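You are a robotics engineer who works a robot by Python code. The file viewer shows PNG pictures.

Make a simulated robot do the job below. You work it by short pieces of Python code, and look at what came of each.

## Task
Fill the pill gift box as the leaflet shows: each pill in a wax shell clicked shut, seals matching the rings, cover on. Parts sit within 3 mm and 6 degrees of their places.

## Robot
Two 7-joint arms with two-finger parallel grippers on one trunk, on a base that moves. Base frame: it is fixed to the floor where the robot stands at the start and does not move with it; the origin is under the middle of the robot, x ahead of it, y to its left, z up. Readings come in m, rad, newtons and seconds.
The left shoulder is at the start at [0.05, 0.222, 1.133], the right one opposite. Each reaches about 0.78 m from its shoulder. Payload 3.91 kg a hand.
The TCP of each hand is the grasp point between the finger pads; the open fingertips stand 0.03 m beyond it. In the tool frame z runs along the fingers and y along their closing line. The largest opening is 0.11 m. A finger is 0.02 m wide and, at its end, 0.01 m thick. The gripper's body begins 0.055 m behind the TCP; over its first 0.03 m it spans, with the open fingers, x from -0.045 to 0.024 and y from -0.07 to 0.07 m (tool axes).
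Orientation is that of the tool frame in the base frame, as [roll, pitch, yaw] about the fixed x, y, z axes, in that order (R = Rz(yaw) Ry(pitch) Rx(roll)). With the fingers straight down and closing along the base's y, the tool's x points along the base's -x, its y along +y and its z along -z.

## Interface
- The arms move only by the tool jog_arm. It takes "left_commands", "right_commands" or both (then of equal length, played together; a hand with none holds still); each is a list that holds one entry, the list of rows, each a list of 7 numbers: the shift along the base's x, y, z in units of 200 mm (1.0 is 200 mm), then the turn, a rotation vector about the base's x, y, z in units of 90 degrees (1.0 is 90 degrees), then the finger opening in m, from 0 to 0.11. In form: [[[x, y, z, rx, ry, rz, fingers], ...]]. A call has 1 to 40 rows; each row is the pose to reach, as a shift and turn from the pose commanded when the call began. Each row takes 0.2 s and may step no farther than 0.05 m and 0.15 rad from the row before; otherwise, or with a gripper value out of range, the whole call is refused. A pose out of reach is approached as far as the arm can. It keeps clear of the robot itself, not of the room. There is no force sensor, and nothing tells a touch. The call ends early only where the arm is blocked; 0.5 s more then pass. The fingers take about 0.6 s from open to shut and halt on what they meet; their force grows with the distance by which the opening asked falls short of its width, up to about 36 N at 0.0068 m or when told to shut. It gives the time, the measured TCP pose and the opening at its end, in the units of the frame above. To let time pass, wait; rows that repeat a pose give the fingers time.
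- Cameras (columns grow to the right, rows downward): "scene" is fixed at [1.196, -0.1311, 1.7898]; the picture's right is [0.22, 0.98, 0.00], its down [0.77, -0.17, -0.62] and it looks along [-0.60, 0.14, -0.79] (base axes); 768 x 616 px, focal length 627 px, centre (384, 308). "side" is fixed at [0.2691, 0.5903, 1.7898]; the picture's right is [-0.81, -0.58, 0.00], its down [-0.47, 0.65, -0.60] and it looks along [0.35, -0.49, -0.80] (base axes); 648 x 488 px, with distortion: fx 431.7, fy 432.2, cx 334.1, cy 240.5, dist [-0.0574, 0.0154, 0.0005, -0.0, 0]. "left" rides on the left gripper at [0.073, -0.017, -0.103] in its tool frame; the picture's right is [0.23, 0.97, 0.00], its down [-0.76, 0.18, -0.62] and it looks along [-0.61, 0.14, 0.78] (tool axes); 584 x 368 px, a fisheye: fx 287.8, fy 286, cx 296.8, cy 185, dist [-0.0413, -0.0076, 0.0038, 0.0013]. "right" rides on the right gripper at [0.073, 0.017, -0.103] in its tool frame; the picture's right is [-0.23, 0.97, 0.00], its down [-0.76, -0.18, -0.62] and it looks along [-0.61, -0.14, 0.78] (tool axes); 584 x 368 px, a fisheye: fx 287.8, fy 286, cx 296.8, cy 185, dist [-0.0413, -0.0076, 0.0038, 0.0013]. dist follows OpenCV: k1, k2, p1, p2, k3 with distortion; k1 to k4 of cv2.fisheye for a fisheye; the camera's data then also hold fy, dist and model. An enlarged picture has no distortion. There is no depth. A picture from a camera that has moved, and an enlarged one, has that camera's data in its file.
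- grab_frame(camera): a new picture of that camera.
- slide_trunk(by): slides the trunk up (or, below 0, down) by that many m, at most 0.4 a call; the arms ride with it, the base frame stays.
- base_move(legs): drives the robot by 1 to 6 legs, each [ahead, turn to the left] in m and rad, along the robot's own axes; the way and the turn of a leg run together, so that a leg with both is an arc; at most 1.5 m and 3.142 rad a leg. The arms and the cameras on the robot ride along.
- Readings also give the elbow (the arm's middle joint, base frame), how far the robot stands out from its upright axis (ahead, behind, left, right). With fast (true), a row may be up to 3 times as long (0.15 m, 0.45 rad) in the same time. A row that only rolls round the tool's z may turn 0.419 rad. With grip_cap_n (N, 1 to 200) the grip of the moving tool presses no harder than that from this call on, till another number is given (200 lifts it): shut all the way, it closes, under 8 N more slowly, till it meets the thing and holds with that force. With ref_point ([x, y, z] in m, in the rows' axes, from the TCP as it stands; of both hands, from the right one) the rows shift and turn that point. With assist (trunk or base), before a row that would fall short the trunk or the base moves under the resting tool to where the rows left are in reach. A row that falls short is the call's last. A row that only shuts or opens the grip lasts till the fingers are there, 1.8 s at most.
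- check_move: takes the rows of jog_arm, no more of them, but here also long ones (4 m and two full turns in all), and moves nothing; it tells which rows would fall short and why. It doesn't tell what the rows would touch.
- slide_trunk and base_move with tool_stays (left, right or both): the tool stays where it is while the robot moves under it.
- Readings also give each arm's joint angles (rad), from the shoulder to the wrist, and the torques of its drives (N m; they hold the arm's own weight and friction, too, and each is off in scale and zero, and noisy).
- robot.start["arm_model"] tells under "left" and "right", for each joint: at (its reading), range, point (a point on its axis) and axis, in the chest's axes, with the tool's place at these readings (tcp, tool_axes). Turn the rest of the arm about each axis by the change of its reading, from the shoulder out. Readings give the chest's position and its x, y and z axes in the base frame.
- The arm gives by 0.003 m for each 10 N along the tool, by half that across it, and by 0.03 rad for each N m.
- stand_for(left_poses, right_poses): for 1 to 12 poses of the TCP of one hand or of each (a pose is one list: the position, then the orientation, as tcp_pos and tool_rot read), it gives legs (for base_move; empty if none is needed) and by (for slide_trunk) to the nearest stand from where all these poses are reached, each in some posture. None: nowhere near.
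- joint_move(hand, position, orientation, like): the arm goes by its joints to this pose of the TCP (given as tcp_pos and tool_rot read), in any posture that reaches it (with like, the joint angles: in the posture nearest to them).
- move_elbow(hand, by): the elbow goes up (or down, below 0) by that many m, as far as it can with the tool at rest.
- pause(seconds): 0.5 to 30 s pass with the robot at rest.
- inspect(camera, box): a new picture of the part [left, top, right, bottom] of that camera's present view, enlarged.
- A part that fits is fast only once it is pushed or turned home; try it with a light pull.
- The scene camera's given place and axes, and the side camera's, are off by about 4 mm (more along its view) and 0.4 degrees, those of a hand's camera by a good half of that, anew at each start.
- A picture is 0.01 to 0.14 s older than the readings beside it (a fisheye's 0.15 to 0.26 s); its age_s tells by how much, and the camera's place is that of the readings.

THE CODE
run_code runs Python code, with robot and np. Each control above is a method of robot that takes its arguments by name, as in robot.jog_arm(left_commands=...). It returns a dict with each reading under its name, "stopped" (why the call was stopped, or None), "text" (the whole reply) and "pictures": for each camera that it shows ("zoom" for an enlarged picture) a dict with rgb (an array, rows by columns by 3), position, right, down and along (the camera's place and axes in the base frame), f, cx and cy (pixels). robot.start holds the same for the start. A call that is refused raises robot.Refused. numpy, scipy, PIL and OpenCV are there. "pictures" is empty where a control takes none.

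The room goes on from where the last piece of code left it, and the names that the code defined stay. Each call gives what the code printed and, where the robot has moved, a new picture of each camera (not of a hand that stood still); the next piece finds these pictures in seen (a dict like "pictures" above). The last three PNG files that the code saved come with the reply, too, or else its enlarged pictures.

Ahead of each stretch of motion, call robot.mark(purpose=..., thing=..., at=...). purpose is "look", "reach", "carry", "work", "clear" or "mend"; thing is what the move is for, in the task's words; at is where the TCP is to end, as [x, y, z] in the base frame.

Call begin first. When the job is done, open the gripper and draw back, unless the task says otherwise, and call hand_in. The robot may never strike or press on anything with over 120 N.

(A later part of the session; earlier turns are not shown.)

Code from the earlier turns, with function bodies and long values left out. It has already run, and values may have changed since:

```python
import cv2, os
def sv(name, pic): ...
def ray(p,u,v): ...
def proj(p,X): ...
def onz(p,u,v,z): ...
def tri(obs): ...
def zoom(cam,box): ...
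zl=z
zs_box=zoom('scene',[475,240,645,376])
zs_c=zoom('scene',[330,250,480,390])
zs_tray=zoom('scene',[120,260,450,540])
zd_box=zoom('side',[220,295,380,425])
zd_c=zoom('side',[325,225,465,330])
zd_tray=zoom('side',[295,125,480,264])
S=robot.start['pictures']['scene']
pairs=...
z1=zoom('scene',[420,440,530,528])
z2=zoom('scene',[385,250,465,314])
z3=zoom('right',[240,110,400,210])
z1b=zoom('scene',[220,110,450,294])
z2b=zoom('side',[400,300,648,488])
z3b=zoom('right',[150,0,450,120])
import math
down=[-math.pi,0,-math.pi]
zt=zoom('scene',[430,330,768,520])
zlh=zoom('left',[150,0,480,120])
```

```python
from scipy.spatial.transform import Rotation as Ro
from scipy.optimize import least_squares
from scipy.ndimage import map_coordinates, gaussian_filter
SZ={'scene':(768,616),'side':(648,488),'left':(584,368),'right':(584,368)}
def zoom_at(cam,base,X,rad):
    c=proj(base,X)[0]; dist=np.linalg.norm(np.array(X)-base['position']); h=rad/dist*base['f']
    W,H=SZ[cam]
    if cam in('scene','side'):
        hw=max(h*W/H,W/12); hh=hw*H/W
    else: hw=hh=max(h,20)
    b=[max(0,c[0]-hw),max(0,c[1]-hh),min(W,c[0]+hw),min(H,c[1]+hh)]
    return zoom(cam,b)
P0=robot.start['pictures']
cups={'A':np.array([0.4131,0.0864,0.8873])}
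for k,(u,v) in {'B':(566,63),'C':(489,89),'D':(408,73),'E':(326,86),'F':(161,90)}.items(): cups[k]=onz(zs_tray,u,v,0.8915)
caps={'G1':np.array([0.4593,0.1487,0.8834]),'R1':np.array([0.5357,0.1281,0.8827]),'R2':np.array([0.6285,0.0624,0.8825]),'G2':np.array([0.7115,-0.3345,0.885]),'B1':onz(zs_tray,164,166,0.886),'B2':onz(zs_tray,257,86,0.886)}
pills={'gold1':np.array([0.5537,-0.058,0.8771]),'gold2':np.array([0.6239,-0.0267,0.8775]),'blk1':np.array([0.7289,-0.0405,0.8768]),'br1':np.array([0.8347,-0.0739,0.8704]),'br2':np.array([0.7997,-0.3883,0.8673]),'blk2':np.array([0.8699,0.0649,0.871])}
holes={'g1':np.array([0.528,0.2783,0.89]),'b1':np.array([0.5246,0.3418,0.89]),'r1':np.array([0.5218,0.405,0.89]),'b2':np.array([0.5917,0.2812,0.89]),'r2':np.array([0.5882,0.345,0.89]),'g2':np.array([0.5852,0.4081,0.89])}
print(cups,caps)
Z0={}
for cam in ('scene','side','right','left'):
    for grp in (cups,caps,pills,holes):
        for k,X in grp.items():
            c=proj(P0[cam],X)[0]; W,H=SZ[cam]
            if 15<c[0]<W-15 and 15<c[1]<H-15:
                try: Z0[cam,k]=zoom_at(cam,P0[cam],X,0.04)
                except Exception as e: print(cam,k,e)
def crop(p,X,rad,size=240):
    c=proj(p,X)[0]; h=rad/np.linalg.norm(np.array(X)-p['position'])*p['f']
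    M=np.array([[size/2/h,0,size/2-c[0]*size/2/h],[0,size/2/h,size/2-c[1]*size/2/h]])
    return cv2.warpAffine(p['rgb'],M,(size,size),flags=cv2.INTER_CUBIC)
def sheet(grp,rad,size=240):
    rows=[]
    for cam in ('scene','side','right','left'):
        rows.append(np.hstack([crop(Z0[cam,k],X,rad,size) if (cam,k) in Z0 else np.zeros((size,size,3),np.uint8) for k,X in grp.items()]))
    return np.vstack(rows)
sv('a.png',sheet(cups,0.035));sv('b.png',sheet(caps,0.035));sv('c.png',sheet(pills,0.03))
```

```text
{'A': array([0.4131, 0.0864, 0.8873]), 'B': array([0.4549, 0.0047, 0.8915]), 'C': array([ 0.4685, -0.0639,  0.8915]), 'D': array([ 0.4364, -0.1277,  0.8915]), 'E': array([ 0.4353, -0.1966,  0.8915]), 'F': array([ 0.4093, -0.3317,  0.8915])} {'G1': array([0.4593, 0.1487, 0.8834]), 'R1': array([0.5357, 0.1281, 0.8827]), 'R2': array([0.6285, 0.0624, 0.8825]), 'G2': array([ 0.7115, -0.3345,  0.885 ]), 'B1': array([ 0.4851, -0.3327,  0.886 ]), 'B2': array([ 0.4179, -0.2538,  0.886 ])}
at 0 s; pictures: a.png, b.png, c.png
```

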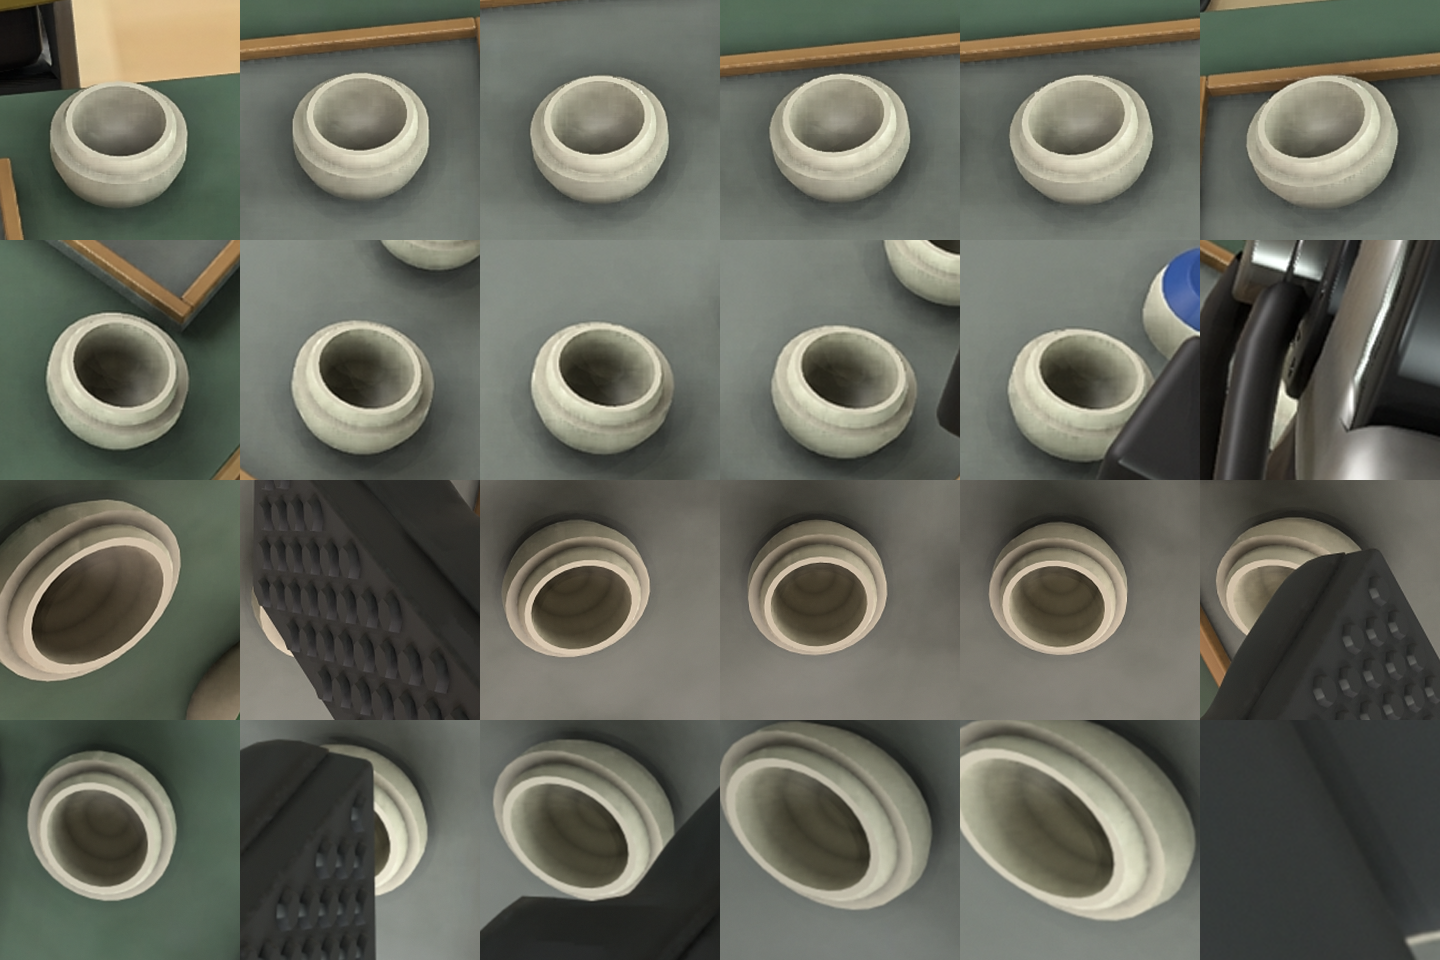

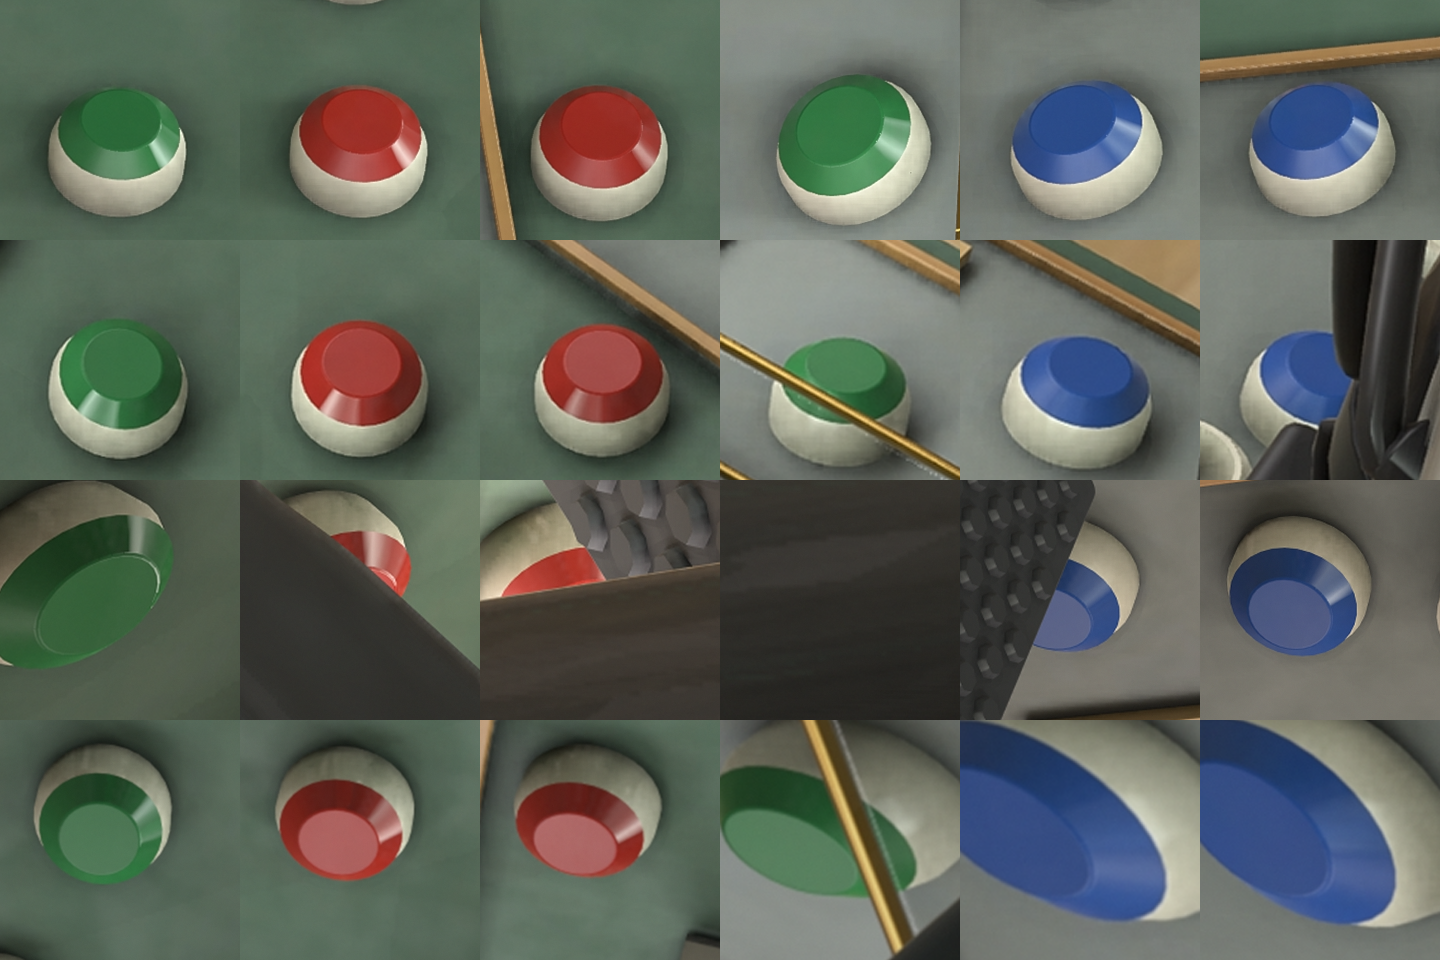

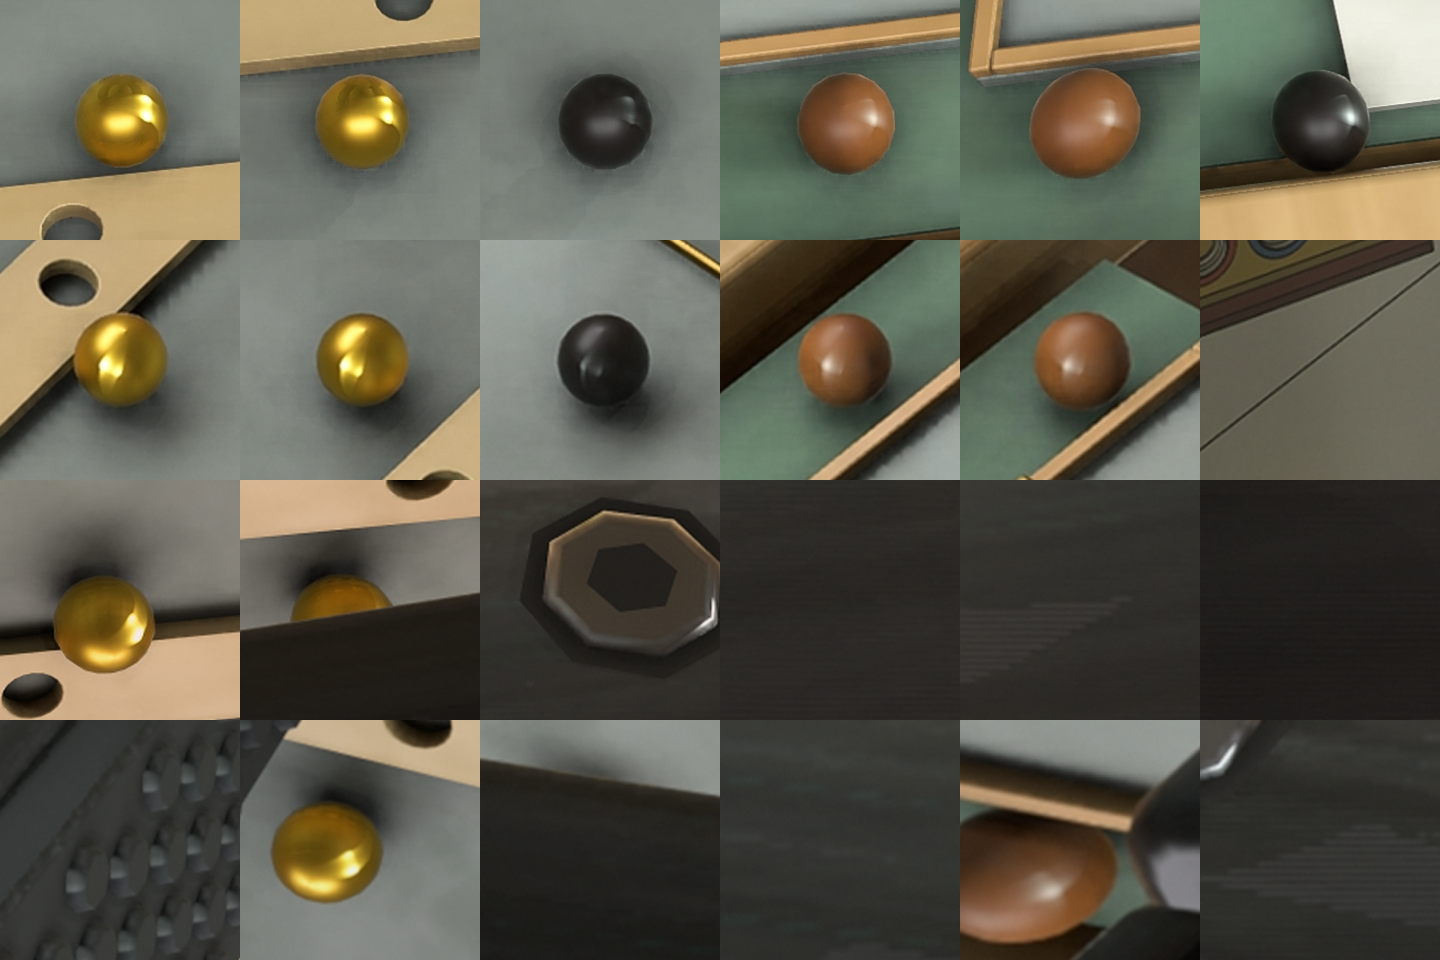

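```python
def rectify(p,X,e1,e2,half,res):
    n=int(2*half/res)+1; g=(np.arange(n)-(n-1)/2)*res
    A,B=np.meshgrid(g,g); P=np.array(X)+A.reshape(-1,1)*e1+B.reshape(-1,1)*e2
    q=(proj(p,P)-0.5).astype(np.float32)
    return cv2.remap(p['rgb'],q[:,0].reshape(n,n),q[:,1].reshape(n,n),cv2.INTER_CUBIC,borderMode=cv2.BORDER_REPLICATE)
def feat(im,kind):
    f=im.astype(np.float32)+4; s=f.sum(2)
    if kind=='bright': return np.log(s)[...,None]         # brighter outside
    if kind=='dark': return -np.log(s)[...,None]
    if kind=='yellow':   # yellow outside
        return np.minimum((f[...,1]-f[...,2])/s,(f[...,0]-f[...,2])/s*1.0)[...,None]*3+np.log(s)[...,None]*0.3
    if kind=='white': return np.log(f.min(2))[...,None]
    if kind=='any': return np.dstack([np.log(s)*0.5,f[...,0]/s*4,f[...,1]/s*4,f[...,2]/s*4])
def fitcirc(p,X,r,kind,search=0.005,rtol=0.06,normal=(0,0,1),sphere=False,arc=None,res=0.00015,win=0.0007):
    X=np.array(X,float)
    n=np.array(normal,float)
    if sphere: n=p['position']-X
    n/=np.linalg.norm(n)
    e1=np.array([1.,0,0]) if abs(n[0])<0.95 else np.array([0,1.,0]); e1=e1-n*(e1@n); e1/=np.linalg.norm(e1); e2=np.cross(n,e1)
    half=r*1.15+search+0.002
    im=rectify(p,X,e1,e2,half,res); N=im.shape[0]; c0=(N-1)/2
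    F=gaussian_filter(feat(im,kind),(1.3,1.3,0)); gy,gx=np.gradient(F,axis=(0,1))
    th=np.linspace(0,2*np.pi,120,endpoint=False)
    if arc is not None:   # keep the side facing the camera
        v=p['position']-X; a0=np.arctan2(v@e2,v@e1); th=a0+np.linspace(-arc,arc,120)
    cs,sn=np.cos(th),np.sin(th)
    def G(x,y,c,s):
        g=[map_coordinates(gx[...,k],[y,x],order=1)*c+map_coordinates(gy[...,k],[y,x],order=1)*s for k in range(F.shape[2])]
        return g[0] if len(g)==1 else np.sqrt(sum(a*a for a in g))
    ss=np.arange(-search,search+1e-9,0.0003)/res; best=(-1e9,)
    for rr in np.arange(r*(1-rtol),r*(1+rtol)+1e-9,0.0003)/res:
        DX,DY=np.meshgrid(ss,ss)
        x=c0+DX.reshape(-1,1)+rr*cs[::2];y=c0+DY.reshape(-1,1)+rr*sn[::2]
        g=G(x,y,cs[::2],sn[::2]); sc=np.clip(g,-0.05,0.05).mean(1); i=sc.argmax()
        if sc[i]>best[0]: best=(sc[i],c0+DX.ravel()[i],c0+DY.ravel()[i],rr)
    q=np.array(best[1:])
    for it in range(2):
        t=np.arange(-win/res,win/res+.01,0.2)
        R_=q[2]+t[None,:]
        g=G(q[0]+R_*cs[:,None],q[1]+R_*sn[:,None],cs[:,None],sn[:,None])
        j=g.argmax(1); gm=g.max(1); ok=(j>0)&(j<len(t)-1)&(gm>0.25*np.percentile(gm,70))
        px=q[0]+(q[2]+t[j])*cs;py=q[1]+(q[2]+t[j])*sn
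        so=least_squares(lambda a:np.hypot(px[ok]-a[0],py[ok]-a[1])-a[2],q,loss='cauchy',f_scale=0.7); q=so.x
    inl=np.abs(so.fun)<1.5
    vis=im.copy()
    for a,b in zip(px[ok][inl],py[ok][inl]): cv2.circle(vis,(int(round(a)),int(round(b))),1,(255,0,255),-1)
    C=X+(q[0]-c0)*res*e1+(q[1]-c0)*res*e2
    return dict(C=C,r=q[2]*res,q=inl.sum()/len(th),rms=float(np.sqrt(np.mean(so.fun[inl]**2))*res),vis=cv2.resize(vis,(200,200),interpolation=cv2.INTER_AREA),n=n,sphere=sphere,p={k:v for k,v in p.items() if k!='rgb'})
O0={}
def tryfit(cam,k,X,r,kind,**kw):
    if (cam,k) not in Z0: return
    try: f=fitcirc(Z0[cam,k],X,r,kind,**kw)
    except Exception as e: print(cam,k,'fail');return
    O0[cam,k]=f; print(cam,k,f['C'],round(f['r'],5),round(f['q'],2),round(f['rms']*1e3,2))
for cam in ('scene','side','right','left'):
    for k,X in cups.items():
        if (cam,k) not in [('side','F'),('right','B'),('right','F'),('left','B'),('left','F')]: tryfit(cam,k,X,0.0132,'bright',search=0.007)
    for k,X in holes.items(): tryfit(cam,k,X,0.0275,'yellow',search=0.008)
    for k,X in pills.items():
        if cam=='scene' or (cam=='side' and k!='blk2') or (cam,k) in [('right','gold1'),('left','gold2')]: tryfit(cam,k,X,0.0113,'any',sphere=True,search=0.005)
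def sheet2(keys):
    return np.vstack([np.hstack([O0[c,k]['vis'] if (c,k) in O0 else np.zeros((200,200,3),np.uint8) for k in keys]) for c in ('scene','side','right','left')])
sv('a.png',sheet2(cups));sv('b.png',sheet2(holes));sv('c.png',sheet2(pills))
```

```text
scene A [0.4134 0.0861 0.8873] 0.01365 0.84 0.05
scene B [0.4527 0.0052 0.8915] 0.01368 0.86 0.04
scene C [ 0.4674 -0.0644  0.8915] 0.01368 0.76 0.05
scene D [ 0.4344 -0.1284  0.8915] 0.01367 0.75 0.04
scene E [ 0.4341 -0.1975  0.8915] 0.01367 0.67 0.05
scene F [ 0.4087 -0.3331  0.8915] 0.01365 0.73 0.04
scene g1 [0.5287 0.2784 0.89  ] 0.02713 1.0 0.06
scene b1 [0.5251 0.3424 0.89  ] 0.02721 1.0 0.06
scene r1 [0.5214 0.4064 0.89  ] 0.02721 1.0 0.06
scene b2 [0.5926 0.2817 0.89  ] 0.02722 1.0 0.06
scene r2 [0.589  0.3456 0.89  ] 0.02722 1.0 0.05
scene g2 [0.5854 0.4096 0.89  ] 0.02716 1.0 0.06
scene gold1 [ 0.5539 -0.0576  0.877 ] 0.01135 1.0 0.06
scene gold2 [ 0.6245 -0.0262  0.8772] 0.01136 0.93 0.07
scene blk1 [ 0.7296 -0.0393  0.8766] 0.01139 0.99 0.09
scene br1 [ 0.8358 -0.0725  0.8701] 0.01147 0.98 0.09
scene br2 [ 0.8004 -0.3872  0.8667] 0.01161 0.88 0.09
scene blk2 [0.8701 0.0649 0.8709] 0.0114 0.82 0.1
side A [0.4119 0.0875 0.8873] 0.01349 0.83 0.05
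side B [0.4518 0.0061 0.8915] 0.01349 0.9 0.05
side C [ 0.4655 -0.0628  0.8915] 0.01348 0.82 0.07
side D [ 0.4323 -0.1261  0.8915] 0.01347 0.83 0.07
side E [ 0.4313 -0.1942  0.8915] 0.01346 0.78 0.07
side g1 [0.5274 0.2777 0.89  ] 0.02687 1.0 0.05
side b1 [0.5244 0.3409 0.89  ] 0.02694 1.0 0.04
side r1 [0.5214 0.4041 0.89  ] 0.027 1.0 0.05
side b2 [0.5905 0.2807 0.89  ] 0.02692 1.0 0.05
side r2 [0.5877 0.3439 0.89  ] 0.02695 1.0 0.06
side g2 [0.5847 0.4071 0.89  ] 0.0269 1.0 0.05
side gold1 [ 0.5536 -0.0581  0.8771] 0.01128 0.81 0.09
side gold2 [ 0.6233 -0.0271  0.8775] 0.01123 0.92 0.09
side blk1 [ 0.728  -0.0409  0.8767] 0.01128 0.98 0.09
side br1 [ 0.8337 -0.0746  0.8703] 0.01135 0.98 0.1
side br2 [ 0.799  -0.3885  0.8671] 0.01131 0.93 0.09
right A [0.4135 0.0816 0.8873] 0.0137 1.0 0.04
right C [ 0.4701 -0.0692  0.8915] 0.0138 0.99 0.05
right D [ 0.4367 -0.134   0.8915] 0.01382 0.97 0.04
right E [ 0.4362 -0.2039  0.8915] 0.01385 0.91 0.04
right g1 [0.5284 0.2734 0.89  ] 0.02704 1.0 0.1
right b1 [0.5248 0.3371 0.89  ] 0.02715 0.94 0.12
right b2 [0.5921 0.2767 0.89  ] 0.0271 1.0 0.11
right r2 [0.5885 0.3402 0.89  ] 0.02708 0.95 0.11
right g2 [0.5849 0.4037 0.89  ] 0.02691 0.95 0.12
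right gold1 [ 0.5569 -0.063   0.8791] 0.01029 0.46 0.09
left A [0.4142 0.0803 0.8873] 0.0136 0.98 0.04
left C [ 0.4694 -0.0712  0.8915] 0.01363 0.83 0.05
left D [ 0.4359 -0.1353  0.8915] 0.01365 0.79 0.05
left E [ 0.4351 -0.2046  0.8915] 0.01366 0.78 0.05
left g1 [0.5298 0.272  0.89  ] 0.02705 1.0 0.05
left b1 [0.5266 0.3356 0.89  ] 0.02708 1.0 0.07
left r1 [0.5236 0.3991 0.89  ] 0.02696 0.41 0.06
left b2 [0.5933 0.2751 0.89  ] 0.02703 1.0 0.07
left r2 [0.5902 0.3387 0.89  ] 0.02709 1.0 0.06
left g2 [0.587  0.4024 0.89  ] 0.02699 1.0 0.06
left gold2 [ 0.6251 -0.0318  0.8805] 0.01034 0.28 0.11
at 0 s; pictures: a.png, b.png, c.png
```

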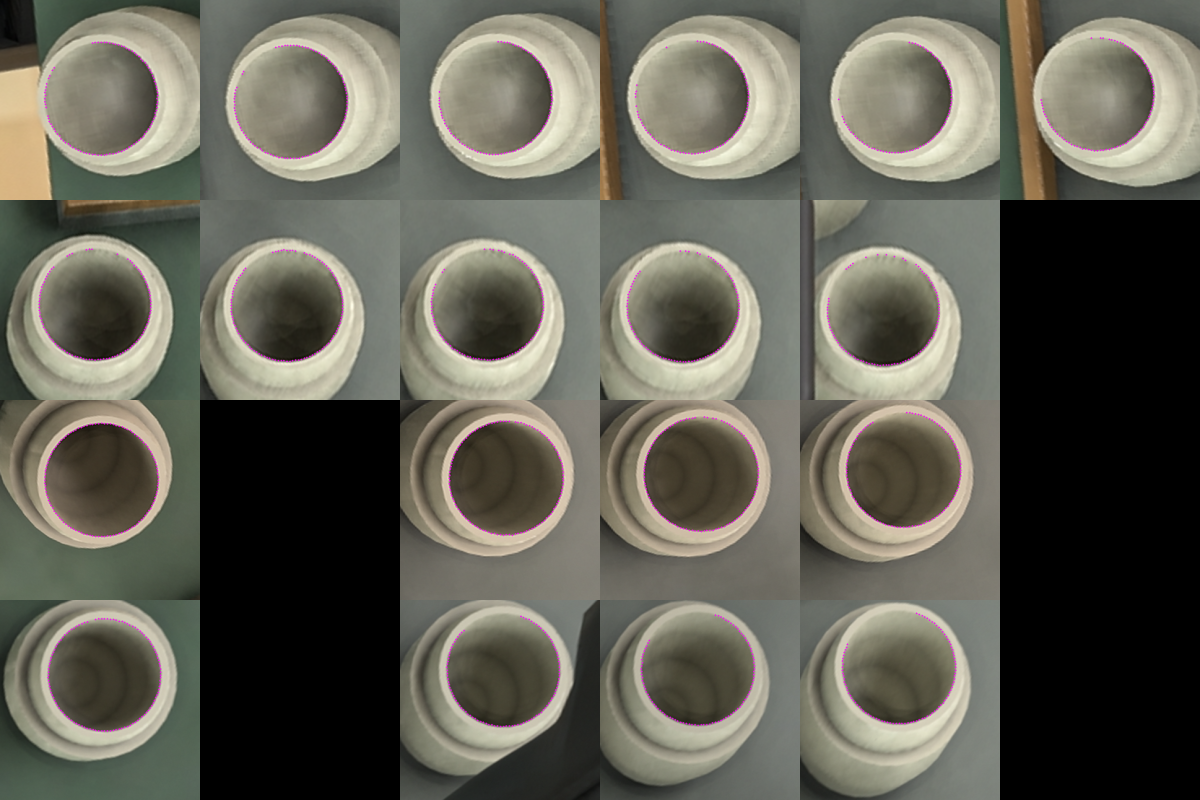

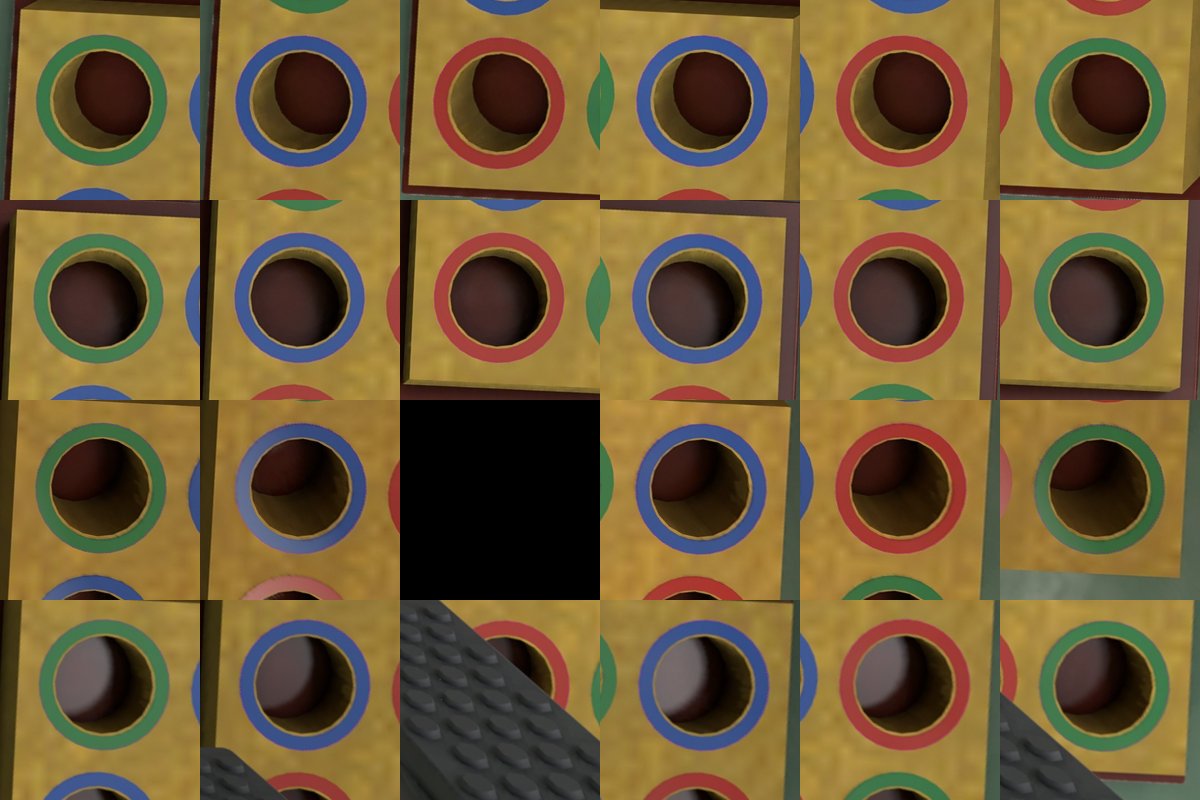

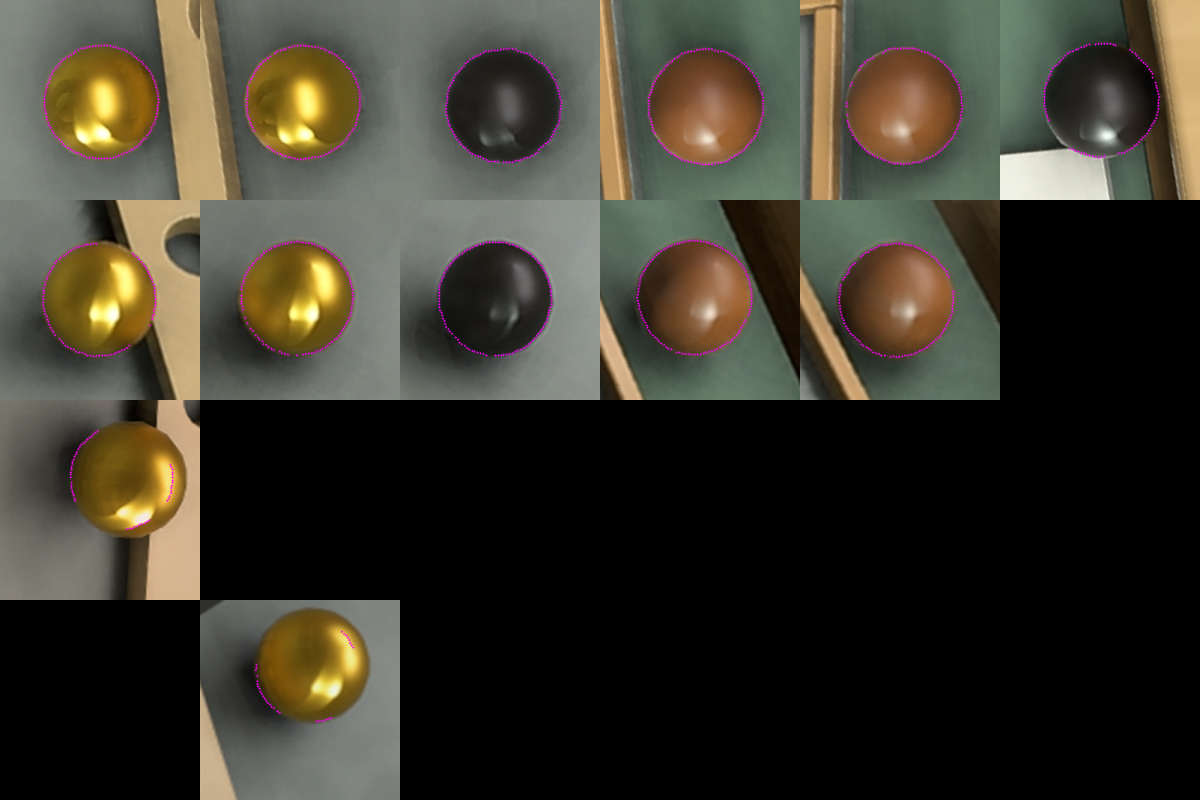

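```python
tryfit('right','gold1',pills['gold1']+[0.002,-0.005,0],0.0113,'any',sphere=True,search=0.005,rtol=0.02)
tryfit('left','gold2',pills['gold2']+[0.002,-0.007,0],0.0113,'any',sphere=True,search=0.005,rtol=0.02)
for cam in ('scene','side','right','left'):
    for k,X in caps.items():
        if cam=='scene' or (cam=='side' and k!='B2') or (cam,k) in [('right','B2'),('right','G1'),('left','G1'),('left','R1'),('left','R2')]:
            tryfit(cam,k,X+[0,0,-0.007]+([0.001,-0.006,0] if cam in('left','right') else np.zeros(3)),0.0178,'white',search=0.006,arc=1.8)
sv('a.png',sheet2(caps))
OBS=[]  # dict(cam,view,key,fit)
for (cam,k),f in O0.items():
    if f['q']>0.6: OBS.append(dict(cam=cam,view=cam+'0',key=k,f=f))
def typ(k):
    k=k.split('@')[0]
    return 'cup' if k in cups else 'cap' if k in caps else 'pill' if k in pills else 'ring' if k in holes else 'other'
ZG={'A':'cupT','G1':'capT','R1':'capT','R2':'capT','br1':'pillT','br2':'pillT','blk2':'pillT'}
for k in 'BCDEF': ZG[k]='cupS'
for k in ('G2','B1','B2'): ZG[k]='capS'
for k in ('gold1','gold2','blk1'): ZG[k]='pillS'
for k in holes: ZG[k]='ring'
def camM(p): return np.array([p['right'],p['down'],p['along']]).T
def BA(OBS,verbose=True,extra=None):
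    keys=sorted({o['key'] for o in OBS}); views=sorted({o['view'] for o in OBS if o['cam'] in('left','right')})
    cams=['scene','side','left','right']; types=['cup','cap','pill','ring']
    x0=[np.zeros(24),np.zeros(6*len(views)),np.concatenate([np.mean([o['f']['C'] for o in OBS if o['key']==k],0) for k in keys]),[0.0136,0.0178,0.0113,0.027]]
    x0=np.concatenate(x0); iv=24; ik=iv+6*len(views); ir=ik+3*len(keys)
    pre=[]
    for o in OBS:
        f=o['f'];M=camM(f['p']);c=M.T@(f['C']-f['p']['position']);L=np.linalg.norm(c)
        pre.append((cams.index(o['cam']),views.index(o['view']) if o['view'] in views else -1,keys.index(o['key']),types.index(typ(o['key'])) if typ(o['key']) in types else -1,M,np.array(f['p']['position']),c/L,f['r']/L,o.get('w',1.0)))
    ci,vi,ki,ti=[np.array([p[j] for p in pre]) for j in range(4)]
    Ms,Ps,Ds,As,Ws=[np.array([p[j] for p in pre]) for j in range(4,9)]
    def res(x):
        cc=x[:24].reshape(4,6); vv=np.vstack([x[iv:ik].reshape(-1,6),np.zeros((1,6))]); K=x[ik:ir].reshape(-1,3); rr=np.append(x[ir:],0)
        d=cc[ci]+vv[vi]
        pc=np.einsum('nji,nj->ni',Ms,K[ki]-Ps)-d[:,:3]
        pc=Ro.from_rotvec(-d[:,3:]).apply(pc)
        L=np.linalg.norm(pc,axis=1)
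        e=(pc-Ds*L[:,None])/0.00015*Ws[:,None]
        er=np.where(ti>=0,(As*L-rr[ti])/0.00008,0)*Ws
        out=[e.ravel(),er,(cc[:2,:3]/0.004).ravel(),(cc[:2,3:]/0.005).ravel(),(cc[2:,:3]/0.002).ravel(),(cc[2:,3:]/0.003).ravel(),(vv[:-1,:3]/0.0005).ravel(),(vv[:-1,3:]/0.001).ravel()]
        for g in set(ZG.values()):
            zs=np.array([K[i,2] for i,k in enumerate(keys) if ZG.get(k)==g])
            if len(zs)>1: out.append((zs-zs.mean())/0.0001)
        return np.concatenate(out)
    so=least_squares(res,x0,x_scale=0.001,loss='soft_l1',f_scale=2.5); x=so.x
    cov=np.linalg.inv(so.jac.T@so.jac); sd=np.sqrt(np.diag(cov))
    R=dict(cam={c:x[6*i:6*i+6] for i,c in enumerate(cams)},view={v:x[iv+6*i:iv+6*i+6] for i,v in enumerate(views)},X={k:x[ik+3*i:ik+3*i+3] for i,k in enumerate(keys)},r=dict(zip(types,x[ir:])),sd={k:sd[ik+3*i:ik+3*i+3] for i,k in enumerate(keys)},camsd={c:sd[6*i:6*i+6] for i,c in enumerate(cams)})
    e=np.linalg.norm(so.fun[:3*len(OBS)].reshape(-1,3),axis=1)*0.15
    R['e']=e
    if verbose:
        print('rms mm',np.sqrt(np.mean(e**2)),'worst',[(OBS[i]['view'],OBS[i]['key'],round(e[i],2)) for i in np.argsort(-e)[:4]])
        for c in cams: print(c,R['cam'][c]*1e3,R['camsd'][c]*1e3)
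        for k in keys: print(k,R['X'][k],np.round(R['sd'][k]*1e3,1))
        print(R['r'])
    return R
CAL=BA(OBS)
```

```text
right gold1 [ 0.5584 -0.0627  0.8796] 0.01156 0.91 0.1
left gold2 [ 0.6278 -0.0335  0.8792] 0.01134 0.88 0.07
scene G1 [0.4585 0.1492 0.8764] 0.01767 0.97 0.05
scene R1 [0.5355 0.1288 0.8757] 0.01768 0.94 0.05
scene R2 [0.6298 0.0625 0.8755] 0.01767 0.98 0.05
scene G2 [ 0.7124 -0.335   0.878 ] 0.01771 0.96 0.05
scene B1 [ 0.4837 -0.335   0.879 ] 0.01767 1.0 0.04
scene B2 [ 0.4154 -0.2563  0.879 ] 0.01769 0.97 0.05
side G1 [0.4582 0.1488 0.8764] 0.01752 0.95 0.06
side R1 [0.535  0.1279 0.8757] 0.0175 0.93 0.05
side R2 [0.6278 0.0618 0.8755] 0.0175 0.98 0.06
side G2 [ 0.7094 -0.3347  0.878 ] 0.01755 0.82 0.08
side B1 [ 0.4819 -0.3329  0.879 ] 0.0175 1.0 0.07
right G1 [0.4604 0.1453 0.8764] 0.01788 0.91 0.05
right B2 [ 0.4209 -0.2644  0.879 ] 0.01809 0.98 0.05
left G1 [0.4611 0.1429 0.8764] 0.01767 0.96 0.05
left R1 [0.5388 0.1222 0.8757] 0.01769 0.91 0.06
left R2 [0.6328 0.0555 0.8755] 0.01763 0.92 0.07
rms mm 0.03932284729610913 worst [('scene0', 'G2', np.float64(0.11)), ('side0', 'G2', np.float64(0.1)), ('side0', 'E', np.float64(0.09)), ('side0', 'D', np.float64(0.07))]
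scene [-1.7008 -3.7938  0.6554 -3.2591 -2.7658  4.4144] [2.1041 2.3347 3.0409 1.2981 1.3287 1.4694]
side [ 1.5542 -2.2215 -3.1439  4.3299 -1.0329 -3.1543] [2.0085 1.6156 2.4192 0.7462 1.4533 1.5165]
left [ 0.258   0.0696 -0.2111 -1.4181  0.3011 -1.2091] [1.3969 1.4081 1.3922 1.5016 1.5717 1.6277]
right [ 0.5119  0.0017  2.1671 -0.1172  1.1424  3.3829] [1.4645 1.4533 1.469  1.7527 1.539  1.641 ]
A [0.4143 0.0809 0.889 ] [1.4 1.4 2.1]
B [0.4544 0.     0.895 ] [1.4 1.4 2.1]
B1 [ 0.4854 -0.3386  0.8853] [1.6 1.9 2.1]
B2 [ 0.418  -0.2601  0.8853] [1.5 1.7 2.1]
C [ 0.4685 -0.0693  0.895 ] [1.5 1.4 2.1]
D [ 0.4354 -0.133   0.895 ] [1.5 1.5 2.1]
E [ 0.4346 -0.2018  0.895 ] [1.5 1.6 2.1]
F [ 0.4084 -0.3371  0.895 ] [1.6 1.9 2.1]
G1 [0.4605 0.1433 0.8792] [1.5 1.4 2.1]
G2 [ 0.7131 -0.3389  0.8853] [2.  2.  2.1]
R1 [0.5374 0.1228 0.8792] [1.5 1.4 2.1]
R2 [0.6308 0.0567 0.8792] [1.7 1.5 2.1]
b1 [0.5266 0.336  0.8911] [1.6 1.7 2.1]
b2 [0.5934 0.2756 0.8911] [1.7 1.6 2.1]
blk1 [ 0.7308 -0.0449  0.8827] [1.9 1.6 2.1]
blk2 [0.8709 0.0583 0.877 ] [2.2 1.7 2.2]
br1 [ 0.8366 -0.0781  0.877 ] [2.1 1.7 2.1]
br2 [ 0.8016 -0.3903  0.877 ] [2.2 2.1 2.2]
g1 [0.5298 0.2724 0.8911] [1.6 1.6 2.1]
g2 [0.5869 0.4027 0.8911] [1.7 1.8 2.1]
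gold1 [ 0.5562 -0.0628  0.8827] [1.6 1.5 2.1]
gold2 [ 0.6262 -0.0318  0.8827] [1.7 1.5 2.1]
r1 [0.5233 0.3995 0.8911] [1.6 1.8 2.1]
r2 [0.5901 0.3391 0.8911] [1.7 1.7 2.1]
{'cup': np.float64(0.013580578103519304), 'cap': np.float64(0.01758319928570538), 'pill': np.float64(0.011328326240396668), 'ring': np.float64(0.027039156186780912)}
at 0 s; pictures: a.png
```

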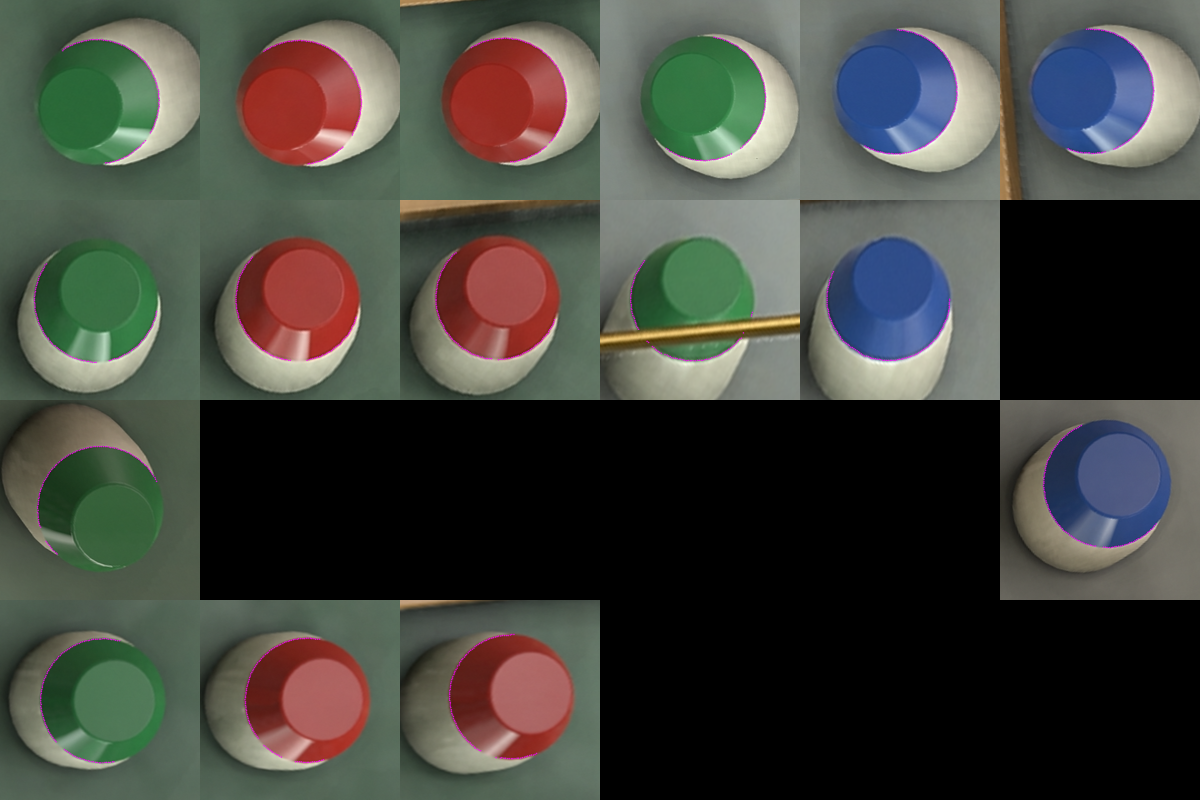

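```python
def cor(p,cam,view=None):
    d=CAL['cam'][cam].copy()
    if view in CAL['view']: d+=CAL['view'][view]
    M=camM(p); M2=M@Ro.from_rotvec(d[3:]).as_matrix(); q=dict(p)
    q['position']=np.array(p['position'])+M@d[:3]; q['right'],q['down'],q['along']=M2.T
    return q
XX=CAL['X']
def best_circle(views,xy,zr,rr,kind,arc=None,far=False):
    # score horizontal circles on the part's axis over (z,r)
    out=np.zeros((len(zr),len(rr)))
    for p in views:
        F=gaussian_filter(feat(p['rgb'],kind),(0.8,0.8,0)); gy,gx=np.gradient(F,axis=(0,1))
        v=p['position'][:2]-xy[:2]; a0=np.arctan2(v[1],v[0])+(np.pi if far else 0)
        th=a0+np.linspace(-(arc or np.pi),(arc or np.pi),60)
        for i,z in enumerate(zr):
            for j,r in enumerate(rr):
                q=proj(p,np.c_[xy[0]+r*np.cos(th),xy[1]+r*np.sin(th),np.full(60,z)])-0.5
                t=np.gradient(q,axis=0);t/=np.linalg.norm(t,axis=1)[:,None]
                g=sum((map_coordinates(gx[...,k],[q[:,1],q[:,0]],order=1)*t[:,1]-map_coordinates(gy[...,k],[q[:,1],q[:,0]],order=1)*t[:,0])**2 for k in range(F.shape[2]))**.5
                out[i,j]+=np.sqrt(g).mean()
    return out
def peaks(o,zr,rr,z0,n=6):
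    from scipy.ndimage import maximum_filter
    m=(o==maximum_filter(o,5)); I=np.argwhere(m); I=sorted(I,key=lambda a:-o[a[0],a[1]])[:n]
    return [(round((zr[i]-z0)*1e3,1),round(rr[j]*1e3,1),round(o[i,j],2)) for i,j in I]
zT=XX['br1'][2]-CAL['r']['pill']; print('table',zT)
V=lambda k,cs:[cor(Z0[c,k],c,c+'0') for c in cs]
zr=zT+np.arange(0.005,0.028,0.0004); rr=np.arange(0.016,0.0225,0.0002)
print('hole',np.array(peaks(best_circle(V('b2',['scene','side','right','left']),XX['b2'],zr,rr,'any',arc=1.0,far=True),zr,rr,zT)))
zr=zT+np.arange(0.0,0.026,0.0004); rr=np.arange(0.012,0.022,0.0002)
print('cup',np.array(peaks(best_circle(V('A',['scene','side','right','left']),XX['A'],zr,rr,'any',arc=1.4),zr,rr,zT,8)))
zr=zT+np.arange(-0.003,0.024,0.0004); rr=np.arange(0.010,0.022,0.0002)
print('cap',np.array(peaks(best_circle(V('G1',['scene','side','right','left']),XX['G1'],zr,rr,'any',arc=1.3),zr,rr,zT,8)))
sv('a.png',np.hstack([crop(p,XX['A']-[0,0,0.008],0.03,500) for p in V('A',['scene','side','right'])]))
def toolpose(r,h): return np.array(r[h+'_tcp_pos']),Ro.from_euler('xyz',r[h+'_tool_rot']).as_matrix()
T,Rt=toolpose(robot.start,'right')
FZ={}
ims=[]
for s in (-1,1):
    X=T+Rt@np.array([0,s*0.058,0.018]); p=zoom_at('right',P0['right'],X,0.025); FZ['right',s]=p; im=p['rgb'].copy()
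    pc=cor(p,'right','right0')
    for x in (-0.01,0.01):
        for y in (0.055,0.065):
            q=proj(pc,[T+Rt@np.array([x,s*y,z]) for z in (0.03,0.0)])
            cv2.line(im,tuple(np.int32(q[0])),tuple(np.int32(q[1])),(255,0,0) if y<0.06 else (0,255,0),1)
    ims.append(np.clip(im.astype(float)*1.7,0,255))
sv('b.png',np.hstack(ims))
```

```text
table 0.865663973332223
hole [[25.4  21.4   2.55]
 [13.4  20.2   1.95]
 [ 9.8  16.    1.03]
 [ 5.   20.4   0.98]
 [27.8  22.4   0.41]]
cup [[23.2  13.6   1.67]
 [10.   19.6   1.31]
 [ 6.   18.    1.27]
 [18.8  20.2   0.8 ]
 [18.   16.4   0.76]
 [23.2  15.4   0.75]
 [19.6  16.8   0.73]
 [24.8  20.2   0.65]]
cap [[13.4  17.6   1.77]
 [-0.6  19.8   1.34]
 [18.2  10.8   1.06]
 [ 5.4  10.4   0.62]
 [13.   13.6   0.32]
 [14.6  14.2   0.31]
 [15.   15.6   0.31]
 [23.8  10.    0.23]]
at 0 s; pictures: a.png, b.png
```

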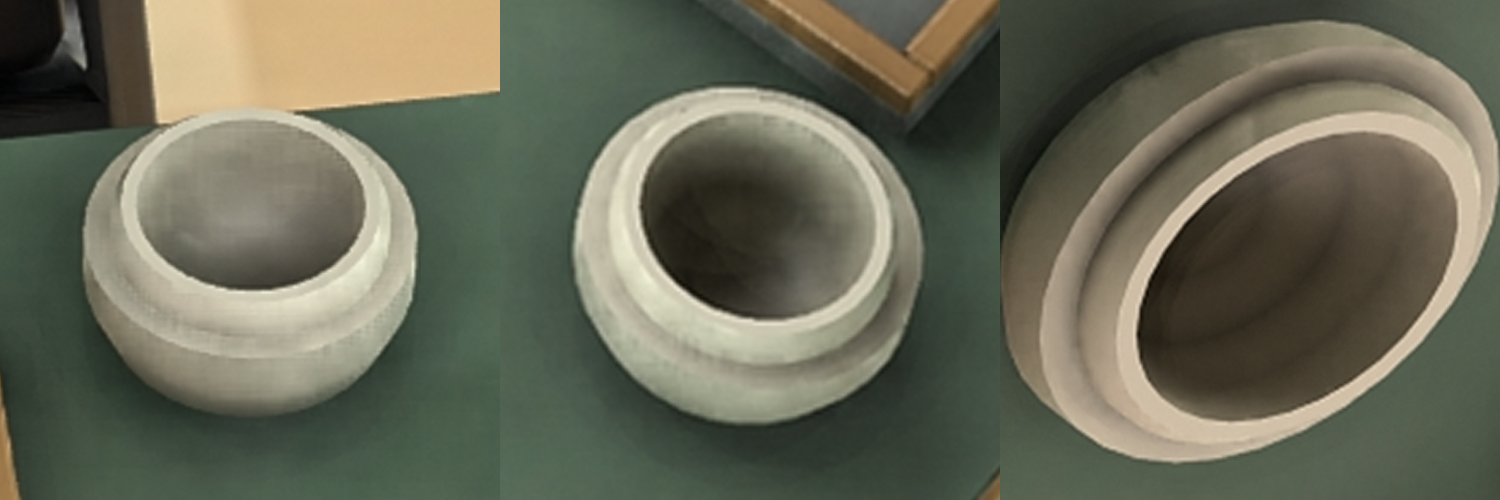

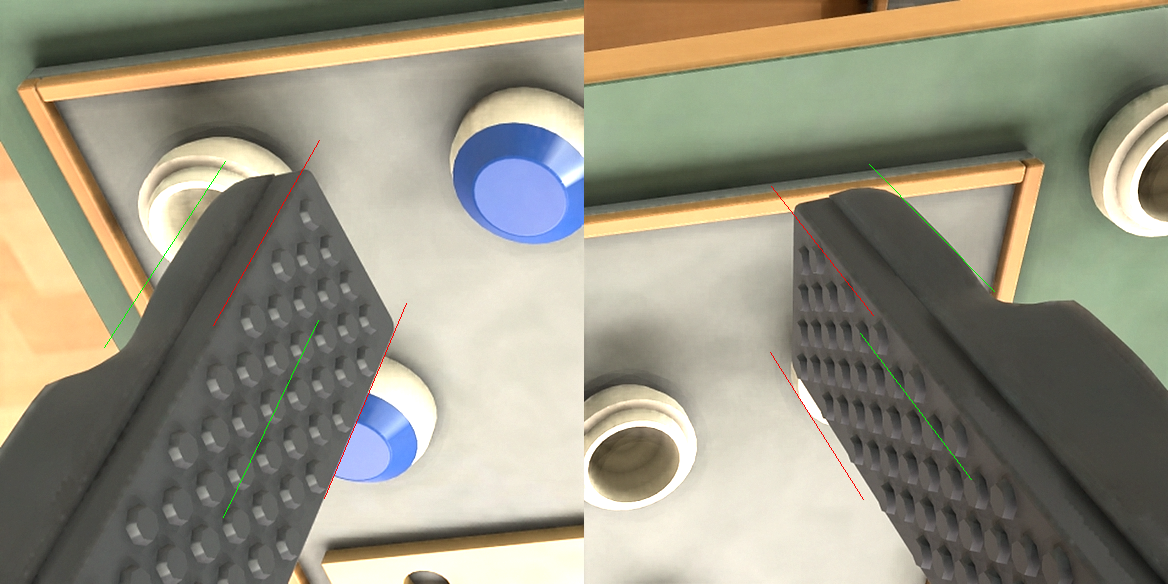

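```python
ims=[]
for h in ('right','left'):
    T,Rt=toolpose(robot.start,h); row=[]
    for s in (-1,1):
        X=T+Rt@np.array([0,s*0.058,0.015]); p=zoom_at('scene',P0['scene'],X,0.03); pc=cor(p,'scene'); FZ['scene',h,s]=pc
        # rectify on the finger's front face (tool x=-0.01)
        im=rectify(pc,T+Rt@np.array([-0.01,s*0.06,0.015]),Rt[:,1],Rt[:,2],0.025,0.0001)
        im=np.clip(im.astype(float)*1.3,0,255).astype(np.uint8).copy()
        for z in (0.02,0.025,0.03): cv2.line(im,(0,int(250+(z-0.015)*1e4)),(120,int(250+(z-0.015)*1e4)),(255,0,0),1);cv2.line(im,(380,int(250+(z-0.015)*1e4)),(500,int(250+(z-0.015)*1e4)),(255,0,0),1)
        for y in (0.055,0.065): cv2.line(im,(int(250+s*(y-0.06)*1e4),420),(int(250+s*(y-0.06)*1e4),500),(255,0,0),1)
        row.append(im)
    ims.append(np.hstack(row))
sv('a.png',np.vstack(ims))
ims=[]
for h in ('right','left'):
    T,Rt=toolpose(robot.start,h); row=[]
    for s in (-1,1):
        X=T+Rt@np.array([0,s*0.056,0.012]); p=zoom_at(h,P0[h],X,0.028); pc=cor(p,h,h+'0'); FZ[h,s]=pc
        im=rectify(pc,T+Rt@np.array([0,s*0.055,0.015]),Rt[:,0],Rt[:,2],0.025,0.0001)
        im=np.clip(im.astype(float)*2.0,0,255).astype(np.uint8).copy()
        for z in (0.02,0.025,0.03): cv2.line(im,(0,int(250+(z-0.015)*1e4)),(100,int(250+(z-0.015)*1e4)),(255,0,0),1);cv2.line(im,(400,int(250+(z-0.015)*1e4)),(500,int(250+(z-0.015)*1e4)),(255,0,0),1)
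        for x in (-0.01,0,0.01): cv2.line(im,(int(250+x*1e4),400),(int(250+x*1e4),500),(255,0,0),1)
        row.append(im)
    ims.append(np.hstack(row))
sv('b.png',np.vstack(ims))
```

```text
at 0 s; pictures: a.png, b.png
```

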